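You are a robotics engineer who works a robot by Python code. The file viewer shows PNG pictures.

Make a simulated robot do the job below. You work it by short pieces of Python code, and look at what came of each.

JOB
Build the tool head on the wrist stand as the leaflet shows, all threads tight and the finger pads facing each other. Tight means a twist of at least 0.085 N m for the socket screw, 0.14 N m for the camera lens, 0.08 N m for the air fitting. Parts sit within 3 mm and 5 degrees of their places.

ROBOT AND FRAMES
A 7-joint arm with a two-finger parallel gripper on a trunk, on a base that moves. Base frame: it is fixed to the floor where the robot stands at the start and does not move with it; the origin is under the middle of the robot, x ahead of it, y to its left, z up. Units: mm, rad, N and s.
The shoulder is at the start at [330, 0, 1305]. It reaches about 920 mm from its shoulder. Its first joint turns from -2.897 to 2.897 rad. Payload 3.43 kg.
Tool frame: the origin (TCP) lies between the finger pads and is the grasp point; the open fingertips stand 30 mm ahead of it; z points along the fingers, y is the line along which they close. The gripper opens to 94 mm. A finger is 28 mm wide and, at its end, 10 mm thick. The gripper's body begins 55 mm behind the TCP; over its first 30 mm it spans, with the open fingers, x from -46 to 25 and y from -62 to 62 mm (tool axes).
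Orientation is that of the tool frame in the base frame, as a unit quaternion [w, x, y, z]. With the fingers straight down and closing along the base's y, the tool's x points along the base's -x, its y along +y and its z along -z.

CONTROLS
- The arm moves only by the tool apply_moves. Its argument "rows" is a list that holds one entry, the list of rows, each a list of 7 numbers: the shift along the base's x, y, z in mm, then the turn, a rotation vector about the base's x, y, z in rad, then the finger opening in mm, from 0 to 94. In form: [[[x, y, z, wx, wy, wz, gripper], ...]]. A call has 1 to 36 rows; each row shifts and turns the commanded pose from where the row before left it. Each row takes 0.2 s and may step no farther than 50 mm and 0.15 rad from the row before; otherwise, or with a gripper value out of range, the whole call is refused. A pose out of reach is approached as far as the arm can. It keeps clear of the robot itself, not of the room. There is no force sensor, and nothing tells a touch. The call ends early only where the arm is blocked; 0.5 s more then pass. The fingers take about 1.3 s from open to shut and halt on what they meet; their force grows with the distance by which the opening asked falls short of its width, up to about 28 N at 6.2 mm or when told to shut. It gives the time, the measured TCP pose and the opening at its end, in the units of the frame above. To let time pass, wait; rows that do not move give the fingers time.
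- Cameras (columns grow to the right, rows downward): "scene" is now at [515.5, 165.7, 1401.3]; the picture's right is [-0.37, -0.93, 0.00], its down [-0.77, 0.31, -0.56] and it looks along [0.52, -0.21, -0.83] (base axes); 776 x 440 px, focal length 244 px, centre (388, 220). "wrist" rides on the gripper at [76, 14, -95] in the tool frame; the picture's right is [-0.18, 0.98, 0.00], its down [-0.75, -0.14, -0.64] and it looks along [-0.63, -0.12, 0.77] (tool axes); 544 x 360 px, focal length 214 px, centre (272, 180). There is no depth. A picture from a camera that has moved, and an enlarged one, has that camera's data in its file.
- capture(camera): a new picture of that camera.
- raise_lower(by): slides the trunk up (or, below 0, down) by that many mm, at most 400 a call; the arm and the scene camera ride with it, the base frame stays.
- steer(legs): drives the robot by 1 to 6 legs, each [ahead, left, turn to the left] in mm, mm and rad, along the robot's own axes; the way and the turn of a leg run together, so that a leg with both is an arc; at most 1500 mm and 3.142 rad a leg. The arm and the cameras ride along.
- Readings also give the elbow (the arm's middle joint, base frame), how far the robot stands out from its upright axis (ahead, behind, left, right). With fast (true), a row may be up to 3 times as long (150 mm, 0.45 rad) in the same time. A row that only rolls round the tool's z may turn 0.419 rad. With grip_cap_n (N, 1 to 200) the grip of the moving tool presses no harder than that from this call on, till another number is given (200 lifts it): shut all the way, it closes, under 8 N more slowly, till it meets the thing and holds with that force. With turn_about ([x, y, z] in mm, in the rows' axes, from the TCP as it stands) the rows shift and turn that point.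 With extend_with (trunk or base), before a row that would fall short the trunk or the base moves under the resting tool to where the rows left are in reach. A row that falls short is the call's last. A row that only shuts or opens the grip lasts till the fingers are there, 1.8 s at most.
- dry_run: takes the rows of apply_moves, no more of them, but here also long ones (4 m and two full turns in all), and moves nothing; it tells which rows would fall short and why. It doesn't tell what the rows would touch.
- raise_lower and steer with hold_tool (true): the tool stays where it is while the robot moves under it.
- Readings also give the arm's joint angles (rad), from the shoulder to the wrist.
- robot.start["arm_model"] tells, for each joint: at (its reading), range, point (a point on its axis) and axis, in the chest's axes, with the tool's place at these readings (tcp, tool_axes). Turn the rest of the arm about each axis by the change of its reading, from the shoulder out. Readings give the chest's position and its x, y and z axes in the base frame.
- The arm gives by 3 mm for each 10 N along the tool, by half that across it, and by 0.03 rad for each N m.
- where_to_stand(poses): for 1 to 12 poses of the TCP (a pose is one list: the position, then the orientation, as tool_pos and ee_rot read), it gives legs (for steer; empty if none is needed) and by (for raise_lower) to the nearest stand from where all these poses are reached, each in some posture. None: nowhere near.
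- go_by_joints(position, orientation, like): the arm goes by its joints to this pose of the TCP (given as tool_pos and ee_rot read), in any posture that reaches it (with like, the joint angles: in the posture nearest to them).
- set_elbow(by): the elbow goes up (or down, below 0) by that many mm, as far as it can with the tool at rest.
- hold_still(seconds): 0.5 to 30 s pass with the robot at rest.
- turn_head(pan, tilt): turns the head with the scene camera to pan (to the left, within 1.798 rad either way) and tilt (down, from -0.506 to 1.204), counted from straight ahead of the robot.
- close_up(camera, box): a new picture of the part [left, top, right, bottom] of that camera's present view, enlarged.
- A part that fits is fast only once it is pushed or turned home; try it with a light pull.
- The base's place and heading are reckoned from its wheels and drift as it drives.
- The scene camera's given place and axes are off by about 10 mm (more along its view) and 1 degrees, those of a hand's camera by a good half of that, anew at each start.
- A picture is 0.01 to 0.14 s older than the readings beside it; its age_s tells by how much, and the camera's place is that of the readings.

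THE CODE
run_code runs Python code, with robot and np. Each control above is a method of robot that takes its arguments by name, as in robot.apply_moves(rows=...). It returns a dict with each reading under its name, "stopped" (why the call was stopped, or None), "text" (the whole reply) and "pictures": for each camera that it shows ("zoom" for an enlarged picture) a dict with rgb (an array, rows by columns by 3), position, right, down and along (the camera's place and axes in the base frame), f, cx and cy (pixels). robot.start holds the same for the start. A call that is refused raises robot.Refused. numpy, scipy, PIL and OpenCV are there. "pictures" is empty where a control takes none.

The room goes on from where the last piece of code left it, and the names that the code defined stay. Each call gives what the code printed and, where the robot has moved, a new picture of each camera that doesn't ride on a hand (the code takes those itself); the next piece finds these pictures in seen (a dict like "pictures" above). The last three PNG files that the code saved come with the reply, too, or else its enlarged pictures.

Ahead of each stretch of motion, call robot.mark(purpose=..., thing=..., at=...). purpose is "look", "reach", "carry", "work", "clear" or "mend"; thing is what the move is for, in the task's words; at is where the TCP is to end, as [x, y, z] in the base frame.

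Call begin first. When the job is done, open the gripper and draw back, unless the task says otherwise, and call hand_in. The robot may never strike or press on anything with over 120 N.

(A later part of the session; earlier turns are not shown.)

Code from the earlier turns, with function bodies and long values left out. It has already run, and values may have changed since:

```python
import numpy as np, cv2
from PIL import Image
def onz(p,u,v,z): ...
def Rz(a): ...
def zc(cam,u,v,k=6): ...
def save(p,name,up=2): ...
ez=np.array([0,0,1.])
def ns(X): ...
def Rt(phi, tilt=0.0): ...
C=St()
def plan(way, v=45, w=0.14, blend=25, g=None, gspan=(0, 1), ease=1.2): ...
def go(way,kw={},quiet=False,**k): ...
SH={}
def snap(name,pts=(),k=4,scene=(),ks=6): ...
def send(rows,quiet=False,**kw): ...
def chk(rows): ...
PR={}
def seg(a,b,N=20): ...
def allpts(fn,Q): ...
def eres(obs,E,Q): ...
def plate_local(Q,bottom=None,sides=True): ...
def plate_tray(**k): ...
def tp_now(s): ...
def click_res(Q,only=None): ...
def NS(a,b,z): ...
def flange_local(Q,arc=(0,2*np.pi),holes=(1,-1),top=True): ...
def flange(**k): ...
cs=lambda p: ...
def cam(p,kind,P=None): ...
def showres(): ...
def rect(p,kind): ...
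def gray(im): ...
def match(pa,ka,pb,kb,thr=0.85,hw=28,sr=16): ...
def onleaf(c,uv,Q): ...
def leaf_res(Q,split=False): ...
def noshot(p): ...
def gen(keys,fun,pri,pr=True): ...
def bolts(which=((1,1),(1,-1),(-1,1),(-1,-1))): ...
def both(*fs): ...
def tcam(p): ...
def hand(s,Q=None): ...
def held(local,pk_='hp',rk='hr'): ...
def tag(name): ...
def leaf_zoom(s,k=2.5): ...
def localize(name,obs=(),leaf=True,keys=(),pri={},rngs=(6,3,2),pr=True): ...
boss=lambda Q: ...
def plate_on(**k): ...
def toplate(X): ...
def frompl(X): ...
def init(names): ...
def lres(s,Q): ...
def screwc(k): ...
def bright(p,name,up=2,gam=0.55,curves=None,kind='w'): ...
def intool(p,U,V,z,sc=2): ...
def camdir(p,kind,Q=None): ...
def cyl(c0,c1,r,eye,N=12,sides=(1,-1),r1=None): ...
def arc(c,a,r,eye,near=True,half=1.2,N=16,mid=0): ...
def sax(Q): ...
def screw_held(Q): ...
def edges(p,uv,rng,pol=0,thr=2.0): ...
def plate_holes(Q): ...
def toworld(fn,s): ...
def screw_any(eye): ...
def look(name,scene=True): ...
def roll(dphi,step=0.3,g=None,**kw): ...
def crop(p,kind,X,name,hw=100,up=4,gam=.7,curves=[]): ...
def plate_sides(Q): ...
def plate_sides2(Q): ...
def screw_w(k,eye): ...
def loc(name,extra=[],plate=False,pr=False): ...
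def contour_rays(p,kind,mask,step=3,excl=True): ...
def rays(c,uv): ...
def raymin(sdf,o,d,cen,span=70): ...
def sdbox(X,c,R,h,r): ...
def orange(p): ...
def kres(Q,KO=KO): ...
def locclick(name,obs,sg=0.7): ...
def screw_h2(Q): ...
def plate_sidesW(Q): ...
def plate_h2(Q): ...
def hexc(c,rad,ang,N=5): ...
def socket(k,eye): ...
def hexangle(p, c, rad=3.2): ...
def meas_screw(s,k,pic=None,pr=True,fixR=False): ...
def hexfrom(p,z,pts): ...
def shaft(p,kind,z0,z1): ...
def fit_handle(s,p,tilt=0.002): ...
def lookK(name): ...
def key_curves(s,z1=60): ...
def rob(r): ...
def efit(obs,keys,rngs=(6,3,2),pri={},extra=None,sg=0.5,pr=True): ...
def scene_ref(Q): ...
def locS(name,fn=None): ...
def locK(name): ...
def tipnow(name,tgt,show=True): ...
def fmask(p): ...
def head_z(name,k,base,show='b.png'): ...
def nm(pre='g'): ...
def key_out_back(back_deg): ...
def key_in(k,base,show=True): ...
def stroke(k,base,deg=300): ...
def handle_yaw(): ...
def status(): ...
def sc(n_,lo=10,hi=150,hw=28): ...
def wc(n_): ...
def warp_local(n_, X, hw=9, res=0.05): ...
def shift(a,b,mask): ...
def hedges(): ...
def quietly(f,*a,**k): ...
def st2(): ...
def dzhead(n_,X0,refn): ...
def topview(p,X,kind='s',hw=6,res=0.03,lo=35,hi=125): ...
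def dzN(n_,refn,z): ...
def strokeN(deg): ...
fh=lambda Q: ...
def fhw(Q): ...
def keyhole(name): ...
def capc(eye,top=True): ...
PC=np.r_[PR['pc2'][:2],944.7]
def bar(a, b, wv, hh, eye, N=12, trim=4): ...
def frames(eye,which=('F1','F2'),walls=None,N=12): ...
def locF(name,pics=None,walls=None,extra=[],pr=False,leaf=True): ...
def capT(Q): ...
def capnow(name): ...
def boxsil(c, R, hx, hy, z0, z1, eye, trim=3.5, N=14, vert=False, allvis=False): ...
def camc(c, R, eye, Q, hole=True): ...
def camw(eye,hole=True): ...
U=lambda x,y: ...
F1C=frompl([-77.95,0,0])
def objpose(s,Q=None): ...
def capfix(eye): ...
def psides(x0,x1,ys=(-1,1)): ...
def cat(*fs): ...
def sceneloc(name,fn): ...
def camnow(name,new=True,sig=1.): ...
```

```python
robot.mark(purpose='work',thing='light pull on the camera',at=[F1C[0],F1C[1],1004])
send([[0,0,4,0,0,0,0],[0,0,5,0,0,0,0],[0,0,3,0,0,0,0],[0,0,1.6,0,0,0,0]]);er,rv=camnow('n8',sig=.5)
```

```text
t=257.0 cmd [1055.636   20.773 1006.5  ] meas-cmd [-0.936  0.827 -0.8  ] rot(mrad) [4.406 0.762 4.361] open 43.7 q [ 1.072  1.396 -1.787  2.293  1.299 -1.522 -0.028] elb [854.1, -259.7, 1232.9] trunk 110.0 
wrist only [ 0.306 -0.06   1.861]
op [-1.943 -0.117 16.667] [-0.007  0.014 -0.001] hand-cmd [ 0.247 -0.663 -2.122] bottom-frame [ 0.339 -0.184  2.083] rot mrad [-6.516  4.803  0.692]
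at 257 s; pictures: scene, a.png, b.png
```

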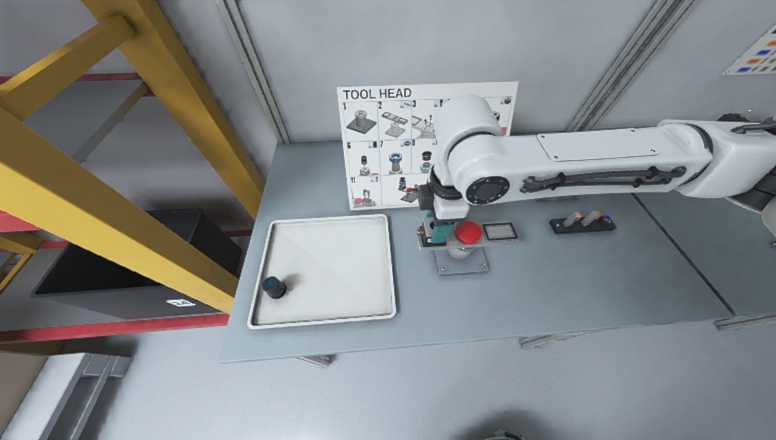

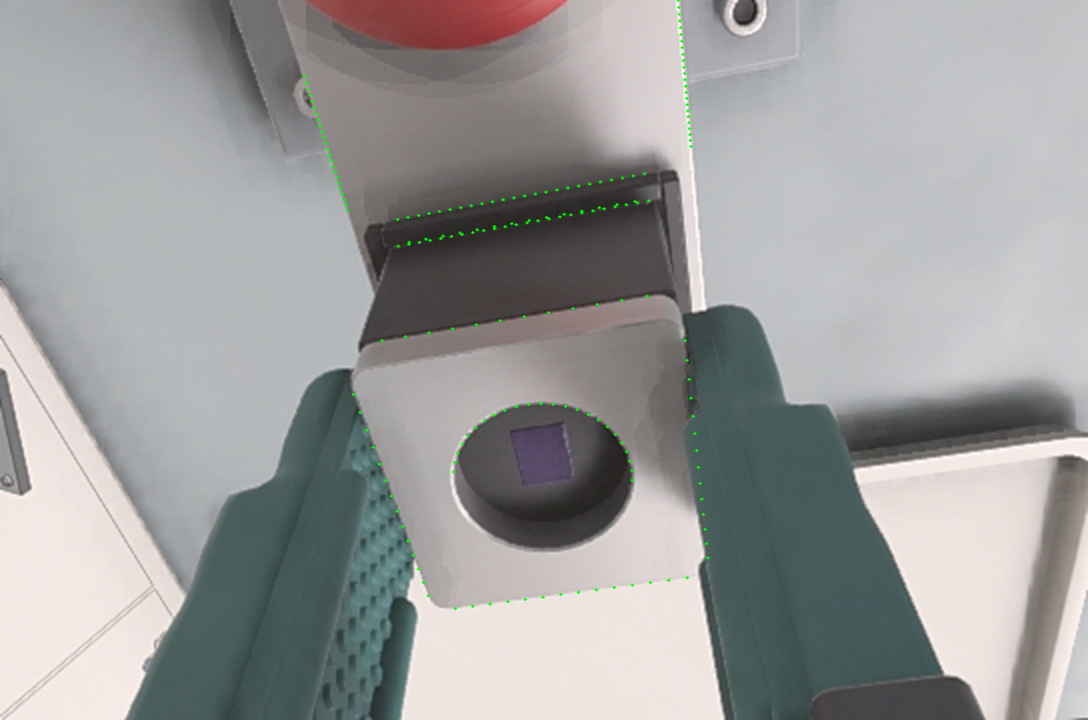

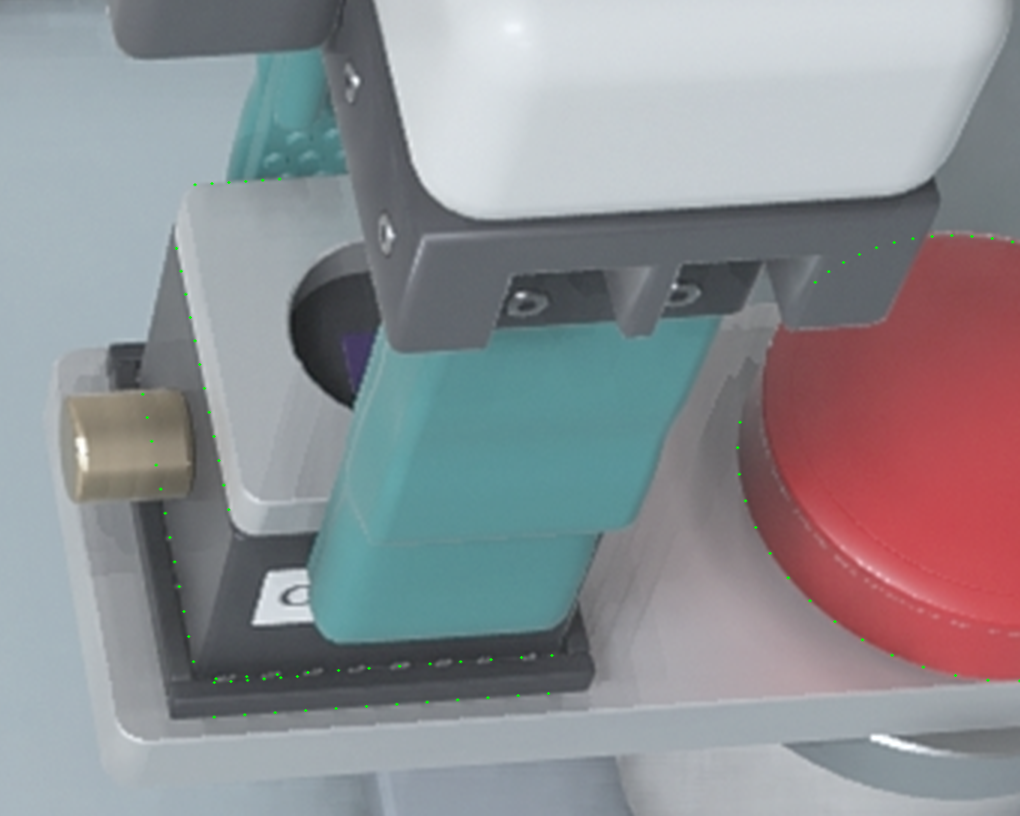

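```python
robot.mark(purpose='work',thing='seat the camera in its frame',at=[F1C[0],F1C[1],1002])
send([[0,0.3,-2.5,0,0,0,0],[0,0,-4,0,0,0,0],[0,0,-4,0,0,0,0],[0,0,2.5,0,0,0,0],[0,0,3.5,0,0,0,0]],quiet=True)
robot.mark(purpose='clear',thing='camera',at=list(C.p+[0,0,30]))
send([[0,0,0,0,0,0,60]])
p=zc('scene',275,287,6);SH['tray3']=p;bright(p,'t.png',up=4,gam=.6);im=Image.open('t.png');im.crop((1552-500,880-450,1552+500,880+450)).save('c.png')
er,rv=camnow('n9',sig=1.5)
```

```text
t=259.3 cmd [1055.636   21.073 1002.   ] meas-cmd [-1.036 -0.773 -1.6  ] rot(mrad) [ 3.558 -4.83   4.361] open 59.9 q [ 1.073  1.388 -1.798  2.292  1.281 -1.52  -0.028] elb [854.1, -257.8, 1230.3] trunk 110.0 
wrist only [ 0.088  0.279 -0.463]
op [-1.974  0.075 14.472] [-0.007  0.018  0.001] hand-cmd [-0.232 -0.906 -2.088] bottom-frame [-0.211 -0.171 -0.181] rot mrad [-9.875  2.811 -0.451]
at 259 s; pictures: scene, c.png, a.png, b.png
```

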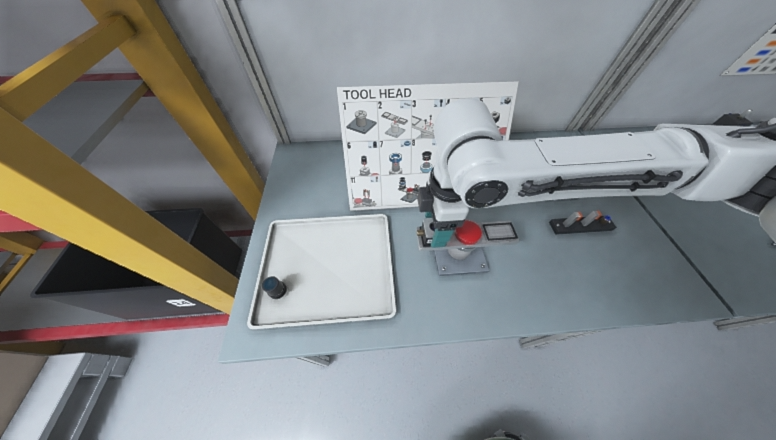

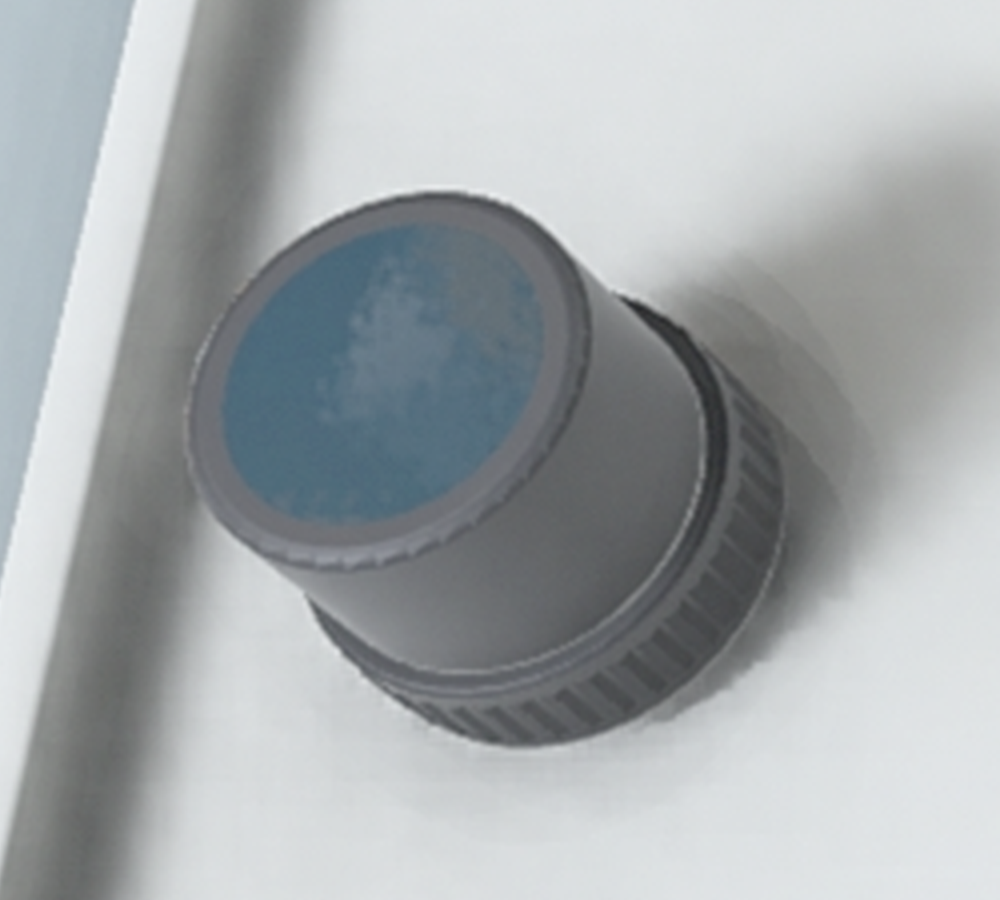

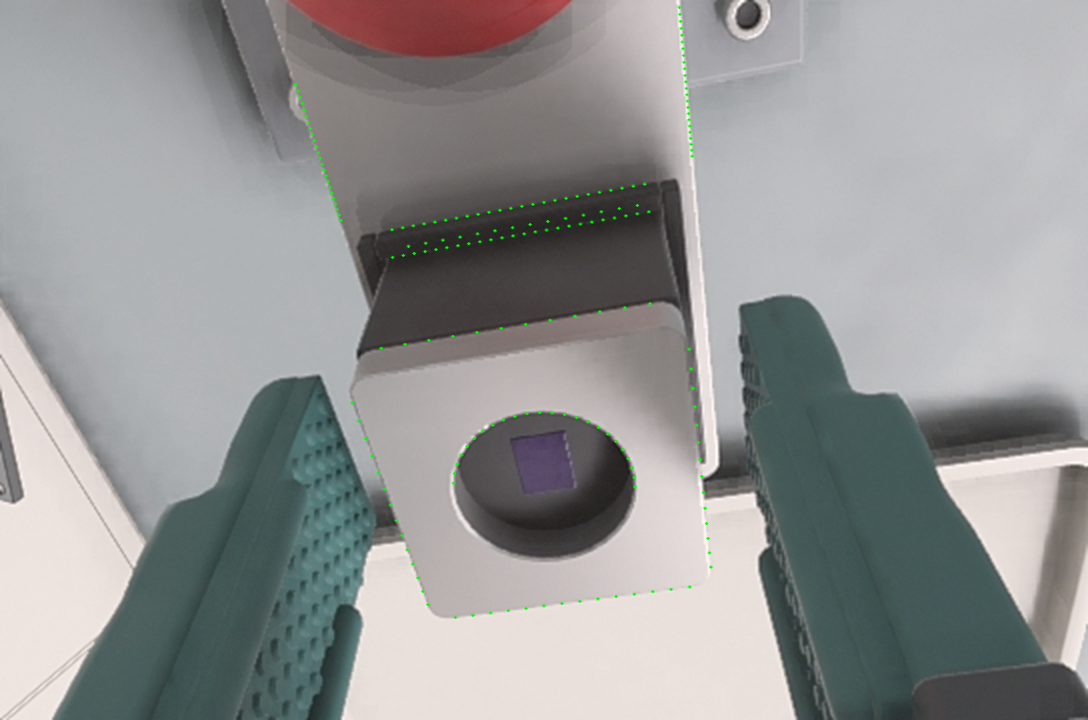

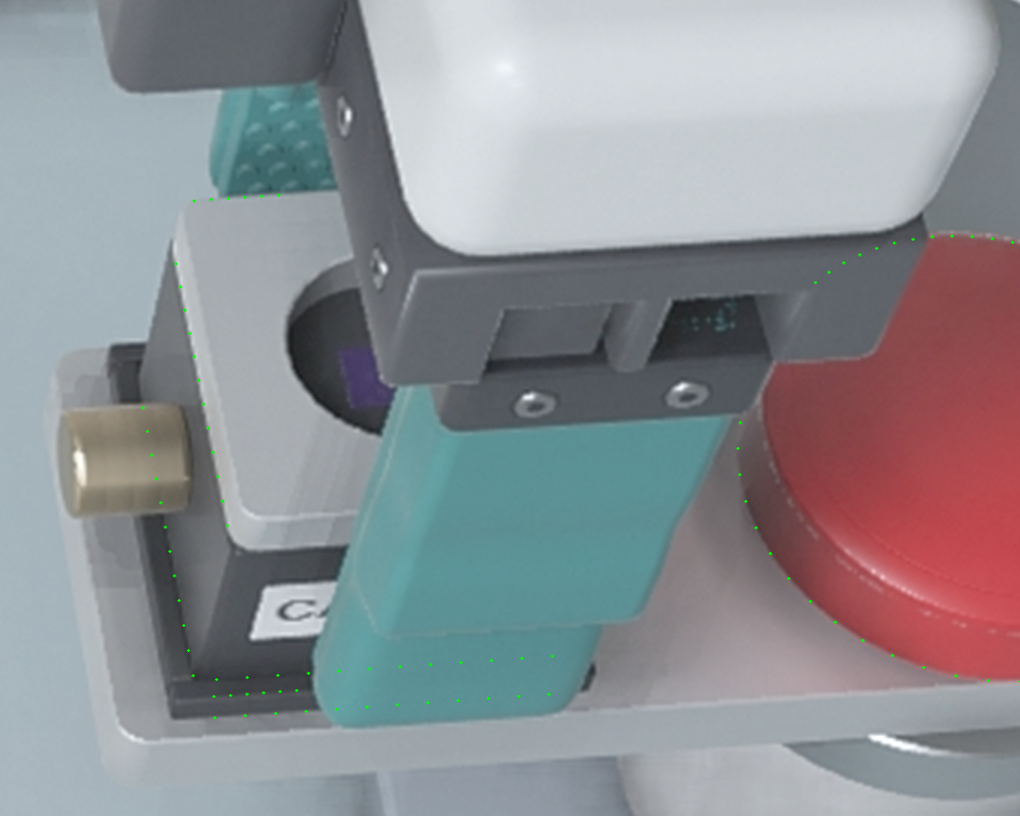

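```python
CH,CR=objpose(SH['n9']);print(CH,CH-F1C)
p=SH['tray3'];c=cam(p,'s');es=c['position']
PR['lt']=onz(c,(386+1052)/4,(378+430)/4,910.9);PR['lR']=16.;PR['lK']=18.;PR['lz1']=33.;PR['lz2']=44.;PR['lG']=13.2
def lensc(T,a,eye,Q,glass=True):
    # T top centre, a: axis pointing down
    L=[arc(T+.8*a,a,Q['lR']-.2,eye,False,1.45,26)]+cyl(T+3*a,T+24*a,Q['lR'],eye,10)+[arc(T+Q['lz2']*a,a,Q['lK'],eye,True,1.4,26)]
    if glass: L+=[arc(T,a,Q['lG'],eye,True,3.1,40)]
    return L
f=lambda Q:lensc(Q['lt'],-ez,es,Q)
efit([(p,'s',f)],['lt','lR','lK','lz2','lG'],pri={'lt':(PR['lt'].copy(),np.array([3,3,.5]))},rngs=(10,5,2),sg=1)
bright(p,'t.png',up=4,gam=.6,curves=f(PR),kind='s');im=Image.open('t.png');im.crop((1552-500,880-450,1552+500,880+450)).save('a.png')
LT=PR['lt'].copy();print(ns(LT))
way=[(C.p+[0,0,32],C.R),(NS(970,480,1020),Rt(2.0)),(np.r_[LT[:2],985],Rt(2.75)),(np.r_[LT[:2],957],Rt(2.9))]
rows=plan(way,v=45,blend=20,g=52,gspan=(.3,.8));print(len(rows),chk(rows))
```

```text
[1056.04    22.157  985.457] [-0.096  0.234 40.715]
med|res| px [0.18] n [111]
   lt [1094.392  376.63   910.911] +- [0.263 0.169 0.497]
   lR 16.9483 +- 0.0629
   lK 19.0924 +- 0.2072
   lz2 45.1347 +- 0.582
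   lG 13.4489 +- 0.0599
[934.169 683.28  910.911]
12 every row is in reach
at 259 s; pictures: scene, a.png
```

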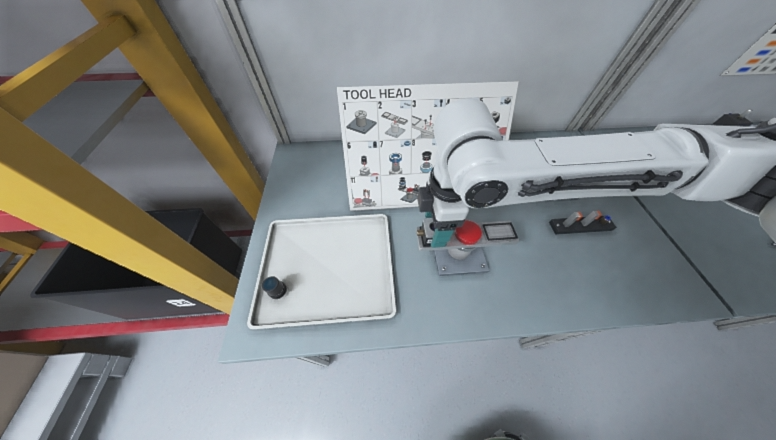

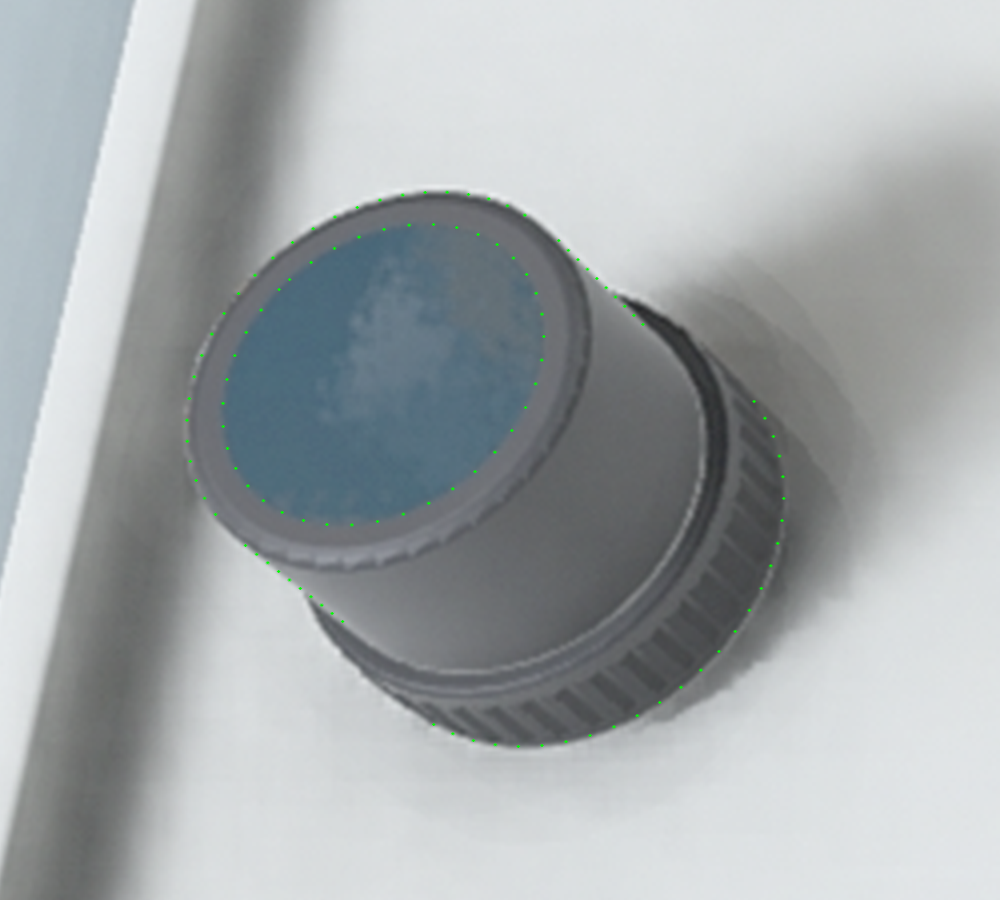

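```python
p0=robot.start['pictures']['scene'];p1=robot.capture(camera='scene')['pictures']['scene']
save(p0,'a.png',2);save(p1,'b.png',2);print(p0['position'],p1['position'])
```

```text
[ 515.5  165.7 1401.3] [ 833.6  208.1 1403.5]
at 259 s; pictures: a.png, b.png
```

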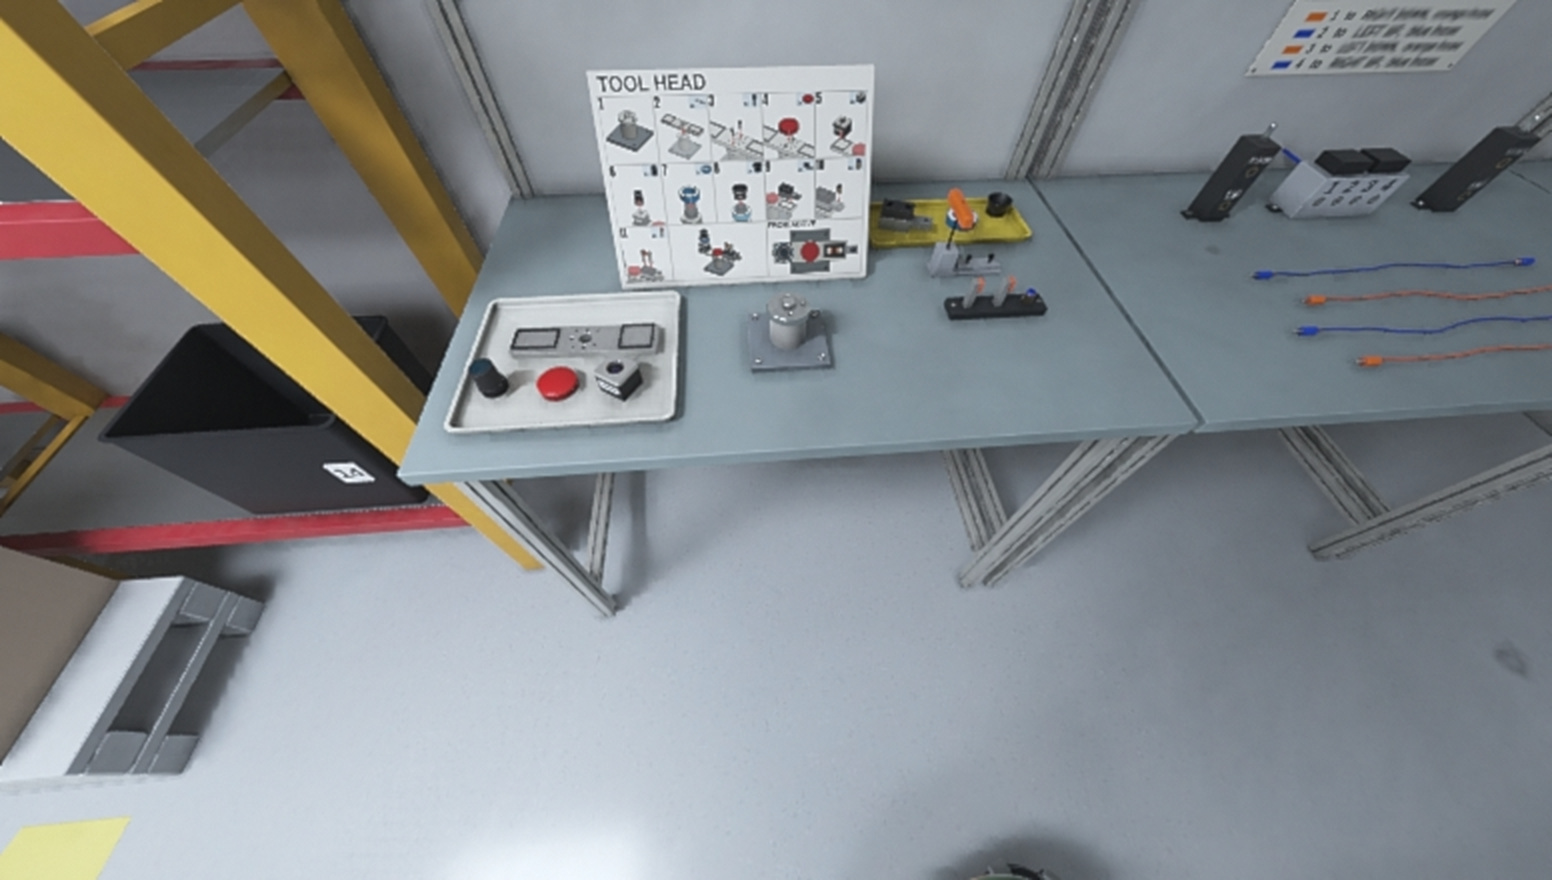

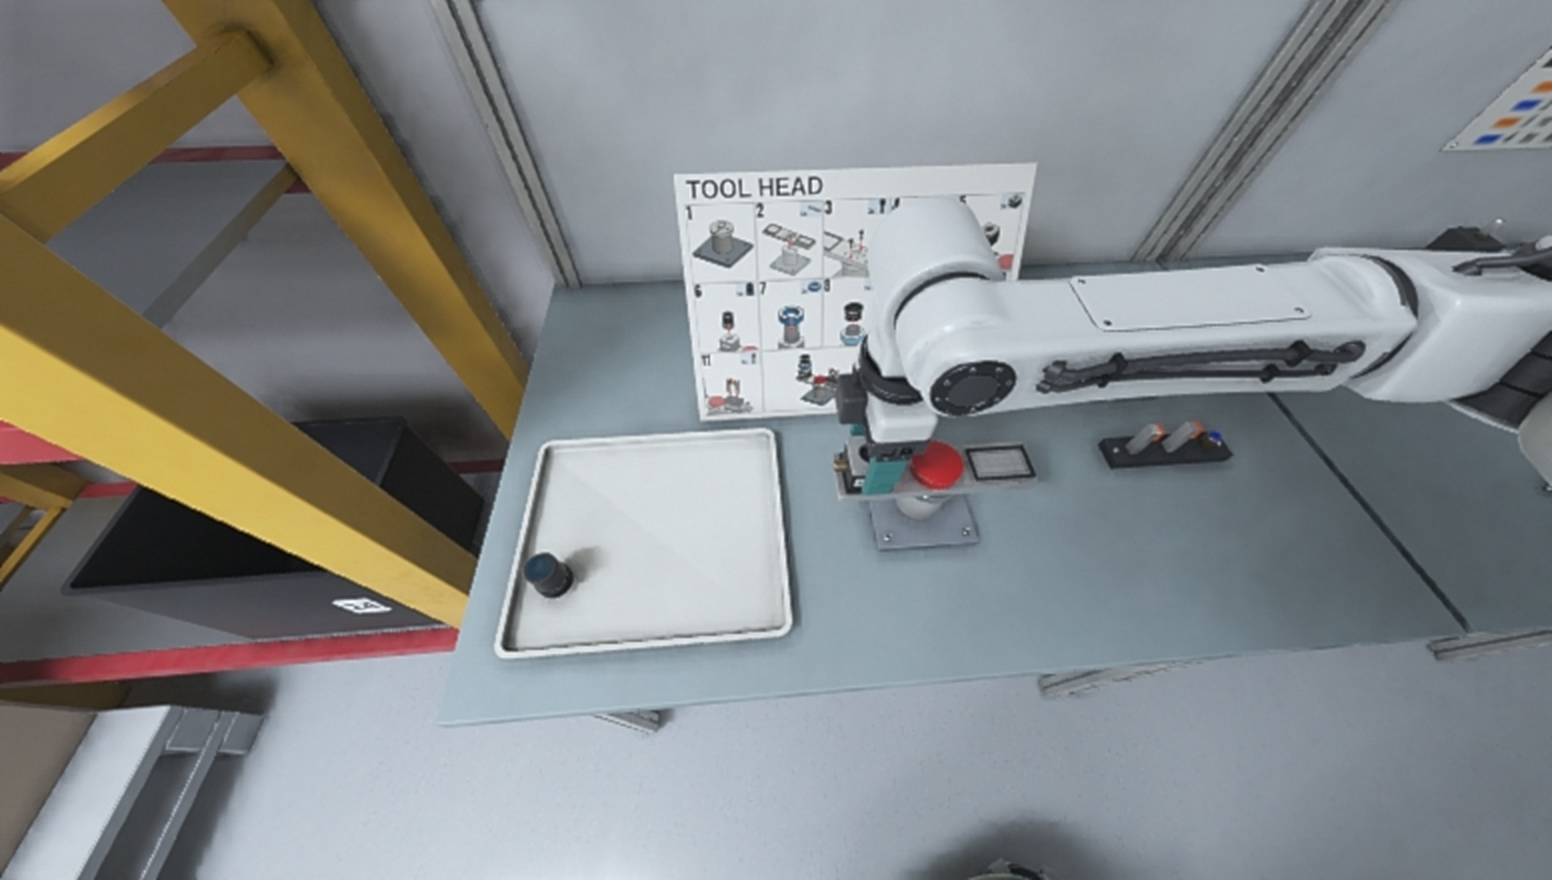

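```python
print(ns(onz(cam(p0,'s0'),540/2,568/2,0)),ns(onz(cam(p1,'s'),440/2,722/2,858)))
```

```text
[1000.011  965.566    0.   ] [805.091 775.105 858.   ]
at 259 s; pictures: none, as the robot has not moved
```

```python
robot.mark(purpose='reach',thing='camera lens',at=[LT[0],LT[1],927])
send(rows)
s=snap('o1',pts=[LT-20*ez],k=2.6);tag('o1');t,R=localize('o1');ew=cam(s['w'],'w')['position']
f=lambda Q:lensc(Q['lt'],-ez,ew,Q);PR['lR']=17.;PR['lK']=19.;PR['lG']=13.5
efit([(s['z'][0],'w',f)],['lt','lz2'],pri={'lt':(LT,np.array([3,3,1.]))},rngs=(12,5,2),sg=1);print('lens-hand',PR['lt']-t)
bright(s['z'][0],'a.png',gam=.6,curves=f(PR))
```

```text
t=262.2 cmd [1094.392  376.63   957.   ] meas-cmd [-1.392  0.37  -0.3  ] rot(mrad) [ 0.213  8.244 11.431] open 53.0 q [ 0.082  1.365 -1.761  1.67   1.347 -1.405 -0.984] elb [1012.6, 49.2, 1224.1] trunk 110.0 
leaf pts 0 d [0. 0. 0. 0. 0. 0.] hand [1093.427  378.638  957.244] hand-cmd [-0.965  2.008  0.244] rot [ 0.842  4.454 11.454]
med|res| px [0.12] n [99]
   lt [1091.111  376.688  911.83 ] +- [0.141 0.117 0.296]
   lz2 56.1978 +- 0.7737
lens-hand [ -2.316  -1.95  -45.414]
at 262 s; pictures: scene, a.png
```

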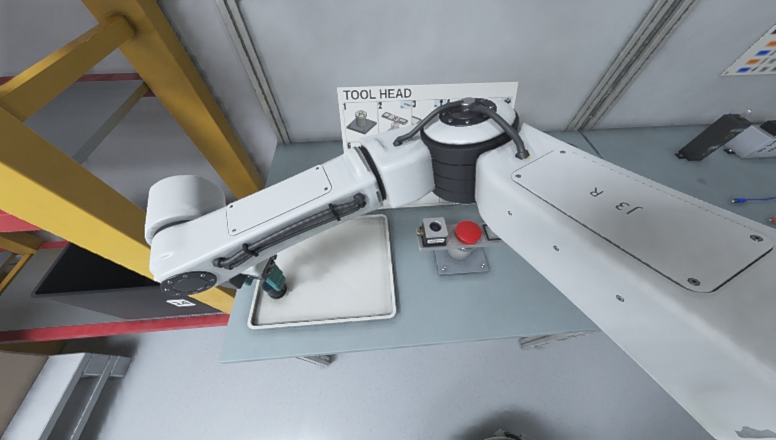

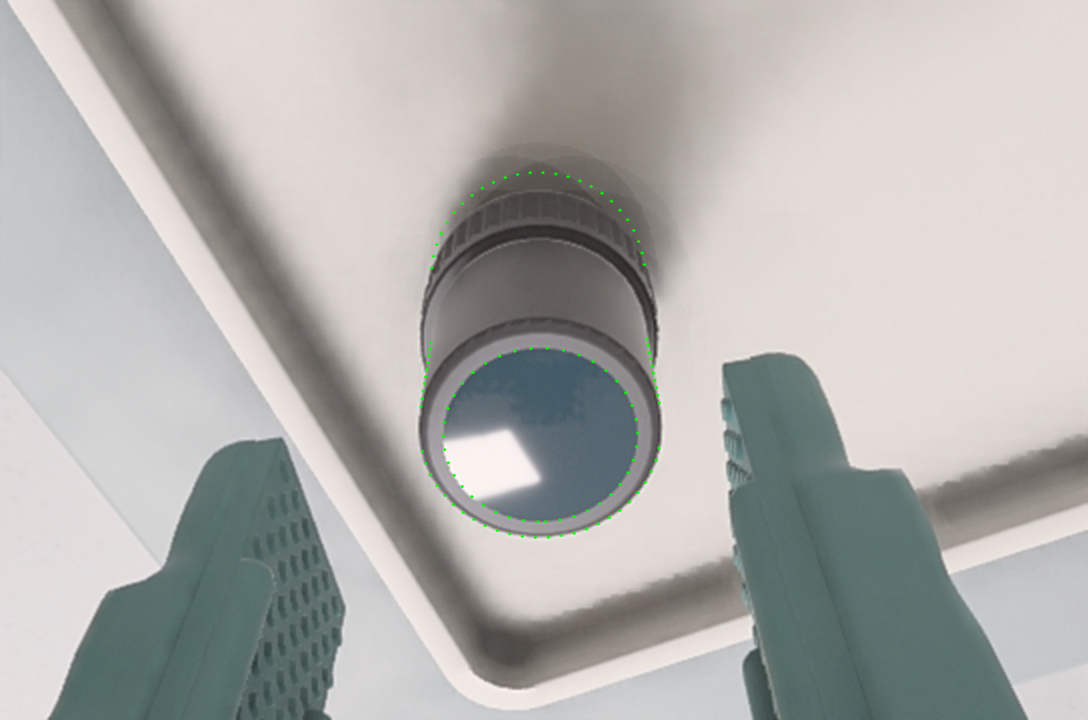

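```python
PR['lz2']=45.1;d=PR['lt']-t;go([(C.p+[d[0],d[1],d[2]+6.5],C.R)],v=18,g=44);send([[0,0,0,0,0,0,0]])
if 32<C.r['opening']<35:
    robot.mark(purpose='carry',thing='camera lens onto the camera',at=[CH[0],CH[1],1041])
    way=[(C.p+[0,0,45],Rt(3.0)),(NS(965,480,1045),Rt(3.7)),(np.r_[CH[:2]+NS(0,15,0)[:2],1060],Rt(4.2)),(np.r_[CH[:2],1050],Rt(np.radians(250)))]
    rows=plan(way,v=42,blend=20);print(len(rows),chk(rows));send(rows)
    s=snap('o2',pts=[(268,135)],k=2.4,scene=[CH+[0,0,0]]);s['bolt']=zc('wrist',272,100,1.3);tag('o2')
    bright(s['z'][0],'a.png',gam=.7);bright(s['sz'][0],'b.png',gam=.7,kind='s');save(s['w'],'c.png')
```

```text
t=263.5 cmd [1092.076  374.68   918.086] meas-cmd [-0.476  0.72  -0.586] rot(mrad) [0.213 8.245 5.115] open 43.7 q [ 0.077  1.302 -1.801  1.627  1.29  -1.363 -0.995] elb [1006.1, 52.2, 1201.1] trunk 110.0 
t=264.1 cmd [1092.076  374.68   918.086] meas-cmd [-0.076  0.82  -0.586] rot(mrad) [0.213 8.245 5.115] open 33.1 q [ 0.075  1.302 -1.801  1.625  1.292 -1.363 -0.997] elb [1006.1, 52.2, 1201.1] trunk 110.0 
13 every row is in reach
t=267.4 cmd [1056.04    22.157 1050.   ] meas-cmd [-0.64  -1.357 -1.4  ] rot(mrad) [ 0.889 -1.791  9.202] open 33.4 q [ 1.042  1.621 -1.789  2.325  1.457 -1.379 -2.786] elb [862.2, -258.8, 1320.0] trunk 110.0
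at 267 s; pictures: scene, a.png, b.png, c.png
```

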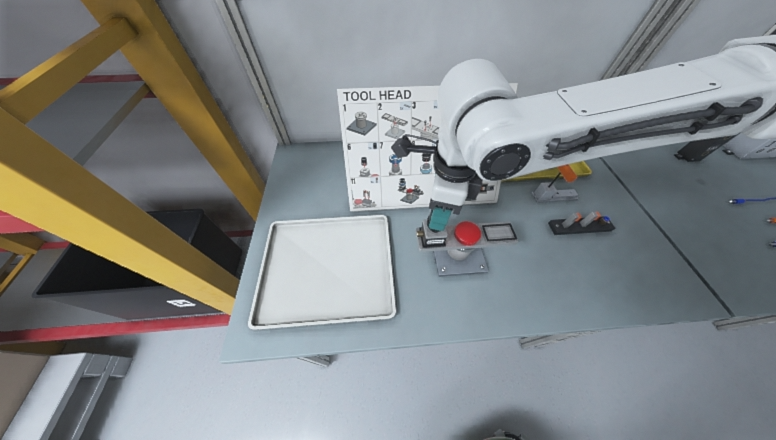

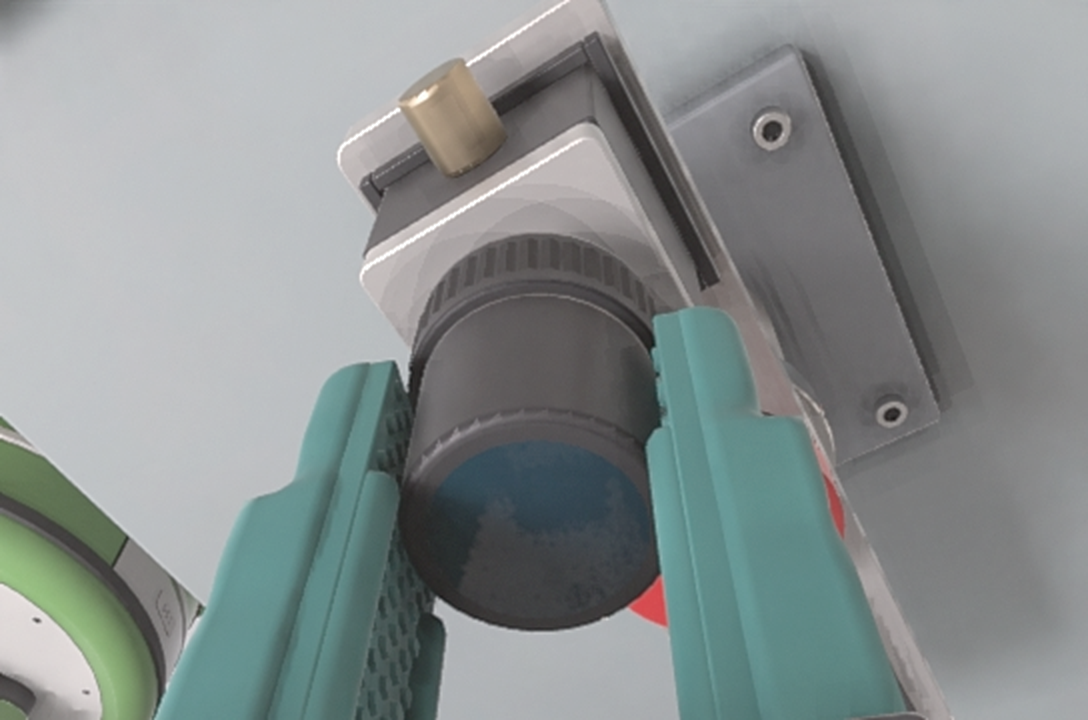

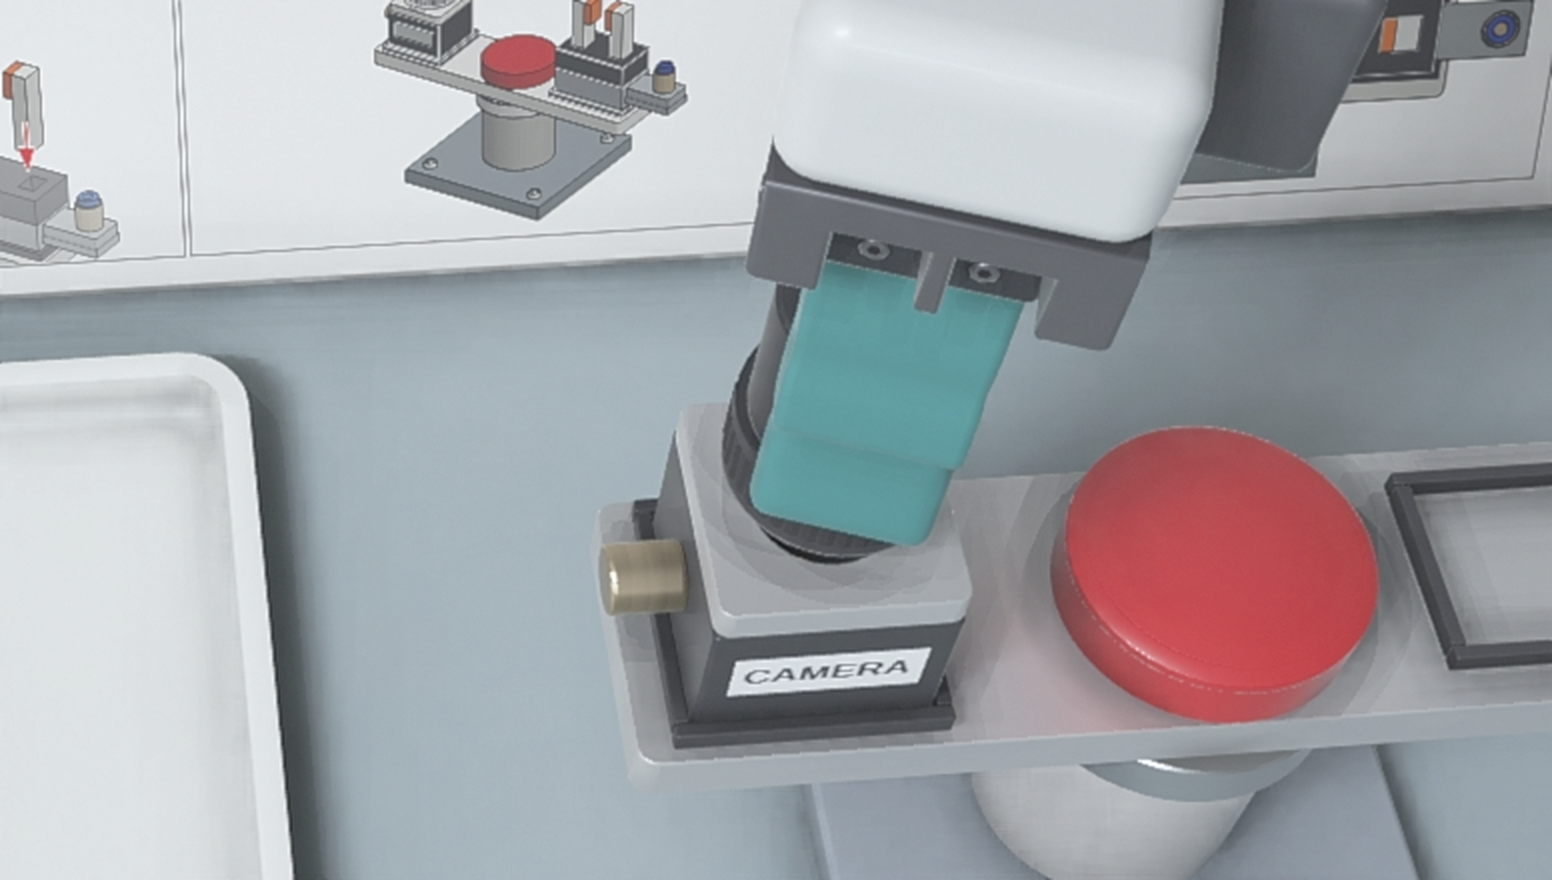

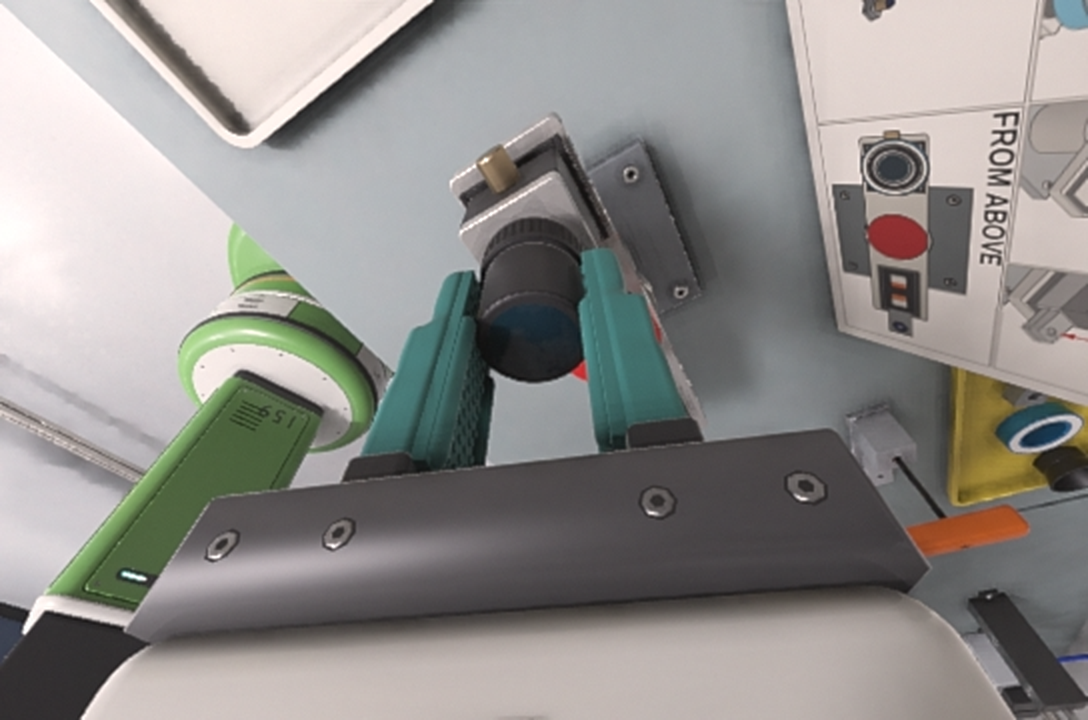

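```python
CR=Rz(PR['pyaw2']+np.pi)
def cambody(eye):
    def f(Q):
        a=Q['ca'];e=CR.T@(eye-CH)
        F=[((a,-a+4),(a,a-4),e[0]>a+6),((a-4,a),(-a+4,a),e[1]>a+6),((-a,a-4),(-a,-a+4),e[0]<-a-6),((-a+4,-a),(a-4,-a),e[1]<-a-6)]
        return [seg(np.r_[p,-Q['cP']],np.r_[q,-Q['cP']],20)@CR.T+CH for p,q,v in F if v]
    return f
def fouter(eye,k='F1'):
    def f(Q):
        Rp=Rz(Q['pyaw2']);e=(eye-Q['pc2'])@Rp;x0,x1,y0,y1=Q[k]
        F=[((x0,y0+4),(x0,y1-4),e[0]<x0),((x1,y0+4),(x1,y1-4),e[0]>x1),((x0+4,y0),(x1-4,y0),e[1]<y0),((x0+4,y1),(x1-4,y1),e[1]>y1)]
        return [seg(np.r_[p,0],np.r_[q,0],16)@Rp.T+Q['pc2'] for p,q,v in F if v]
    return f
def axispose(s,Q=None):
    Q=PR if Q is None else Q;t,R=hand(s,Q);a=np.r_[Q['oa'],1.];return t+R@Q['op'],R@a/np.linalg.norm(a)
def locC(name):
    s=SH[name];ew=cam(s['w'],'w')['position'];PR['d_'+name]=np.zeros(6)
    fw=cat(cambody(ew),fouter(ew));t,R=quietly(localize,name,[(s['z'][0],'w',fw),(s['bolt'],'w',bolts())],pr=False,rngs=(7,4,2));s['fw']=fw
    es=cam(s['s'],'s')['position'];fs=cat(frames(es,walls=[('F2',0),('F2',2),('F2',3)]),lambda Q:[arc(PC+.3*ez,-ez,28,es,True,1.3,20)],capfix(es),cambody(es),fouter(es));sceneloc(name,fs);s['fs']=fs
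    return t,R,ew,es
def lookC(name):
    s=snap(name,pts=[(268,135)],k=2.4,scene=[CH+[0,0,0]]);s['bolt']=zc('wrist',272,100,1.3);tag(name);return s
def lensnow(name,new=True,sig=1.):
    s=lookC(name) if new else SH[name];t,R,ew,es=locC(name)
    def ow(Q):
        T,a=axispose(s,Q);return [arc(T+.8*a,a,16.8,ew,False,1.1,26),arc(T+45.1*a,a,19,ew,True,1.1,26),arc(T,a,13.5,ew,True,1.0,20)]+cyl(T+10*a,T+26*a,17,ew,8)
    def os_(Q):
        T,a=axispose(s,Q);return [arc(T+45.1*a,a,19,es,True,1.4,26)]+cyl(T+35*a,T+43*a,19,es,4)+cyl(T+10*a,T+28*a,17,es,8)
    pri={'op':(PR['op'].copy(),sig*np.array([1.,.3,1.])),'oa':(PR['oa'].copy(),sig*0.006)}
    efit([(s['z'][0],'w',ow)],['op','oa'],pri=pri,rngs=(8,4,2),sg=1,pr=False);T,a=axispose(s);print('wrist only',T+45.1*a-CH)
    efit([(s['z'][0],'w',ow),(s['sz'][0],'s',os_)],['op','oa'],pri=pri,rngs=(4,2),sg=1,pr=False);T,a=axispose(s)
    print('op',PR['op'],PR['oa'],'hand-cmd',t-s['cp'],'knurl bottom - mount',T+45.1*a-CH,'axis',a[:2]*1000)
    bright(s['z'][0],'a.png',gam=.7,curves=ow(PR)+s['fw'](PR));crop(s['sz'][0],'s',CH+[0,-10,0],'b.png',hw=150,up=3,gam=.7,curves=os_(PR)+s['fs'](PR));return T+45.1*a-CH,a
PR['op']=np.array([0,0,6.5]);PR['oa']=np.zeros(2);er,a=lensnow('o2',False)
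```

```text
wrist only [ 0.207  0.191 11.814]
op [ 0.021 -0.26   5.33 ] [ 0.011 -0.002] hand-cmd [ 0.302 -0.266 -2.078] knurl bottom - mount [ 0.332  0.273 12.037] axis [5.006 8.26 ]
at 267 s; pictures: a.png, b.png
```

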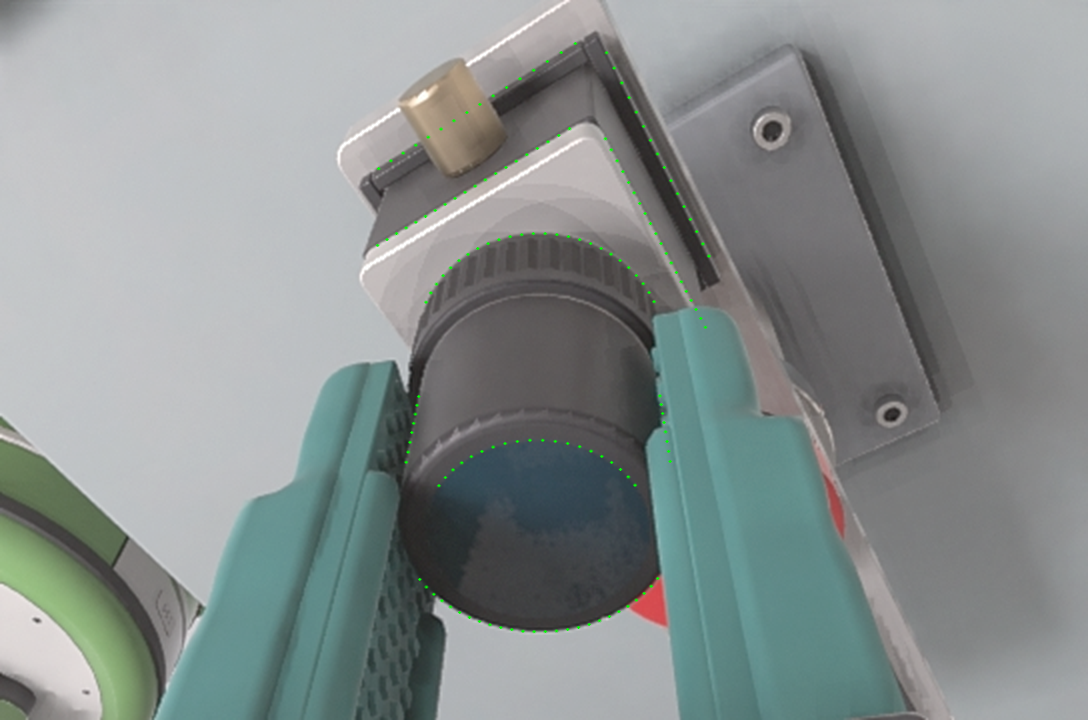

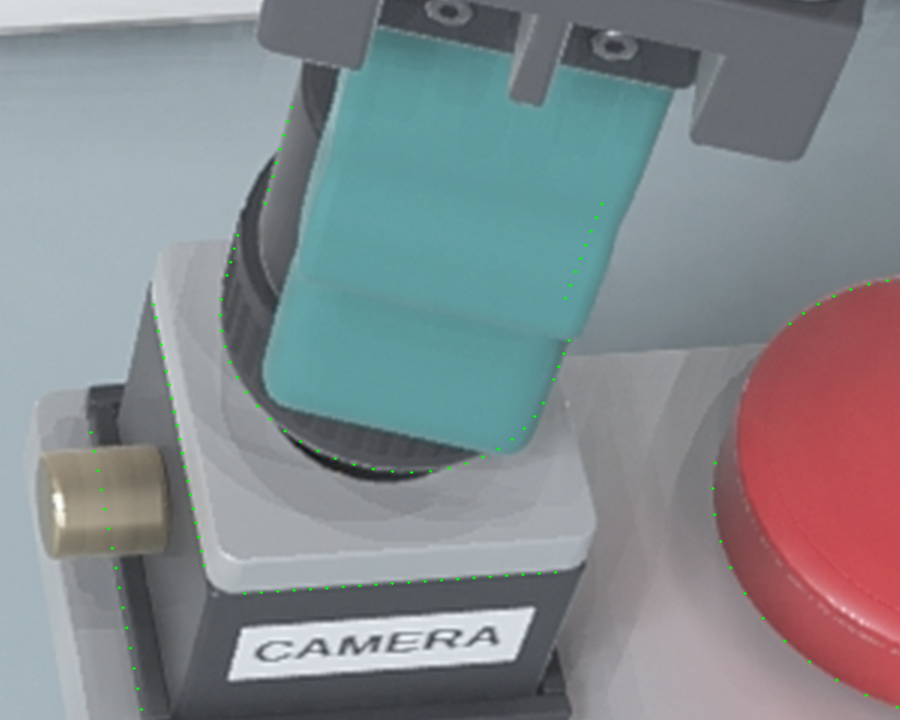

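```python
send([[-0.2,-0.15,-2.5,0,0,0,0],[-0.1,-0.1,-3.5,0,0,0,0],[0,0,-2.2,0,0,0,0],[0,0,-1.3,0,0,0,0]]);er,a=lensnow('o3',sig=.5)
```

```text
t=268.3 cmd [1055.74    21.907 1040.5  ] meas-cmd [-1.04  -0.707 -0.4  ] rot(mrad) [-4.47   0.013  9.202] open 33.4 q [ 1.038  1.607 -1.808  2.32   1.435 -1.375 -2.782] elb [865.7, -256.6, 1317.4] trunk 104.0 
wrist only [-0.126  0.055  3.52 ]
op [ 0.05  -0.237  5.247] [ 0.01  -0.001] hand-cmd [ 0.338 -0.021 -0.876] knurl bottom - mount [0.064 0.165 3.821] axis [4.253 5.986]
at 268 s; pictures: scene, a.png, b.png
```

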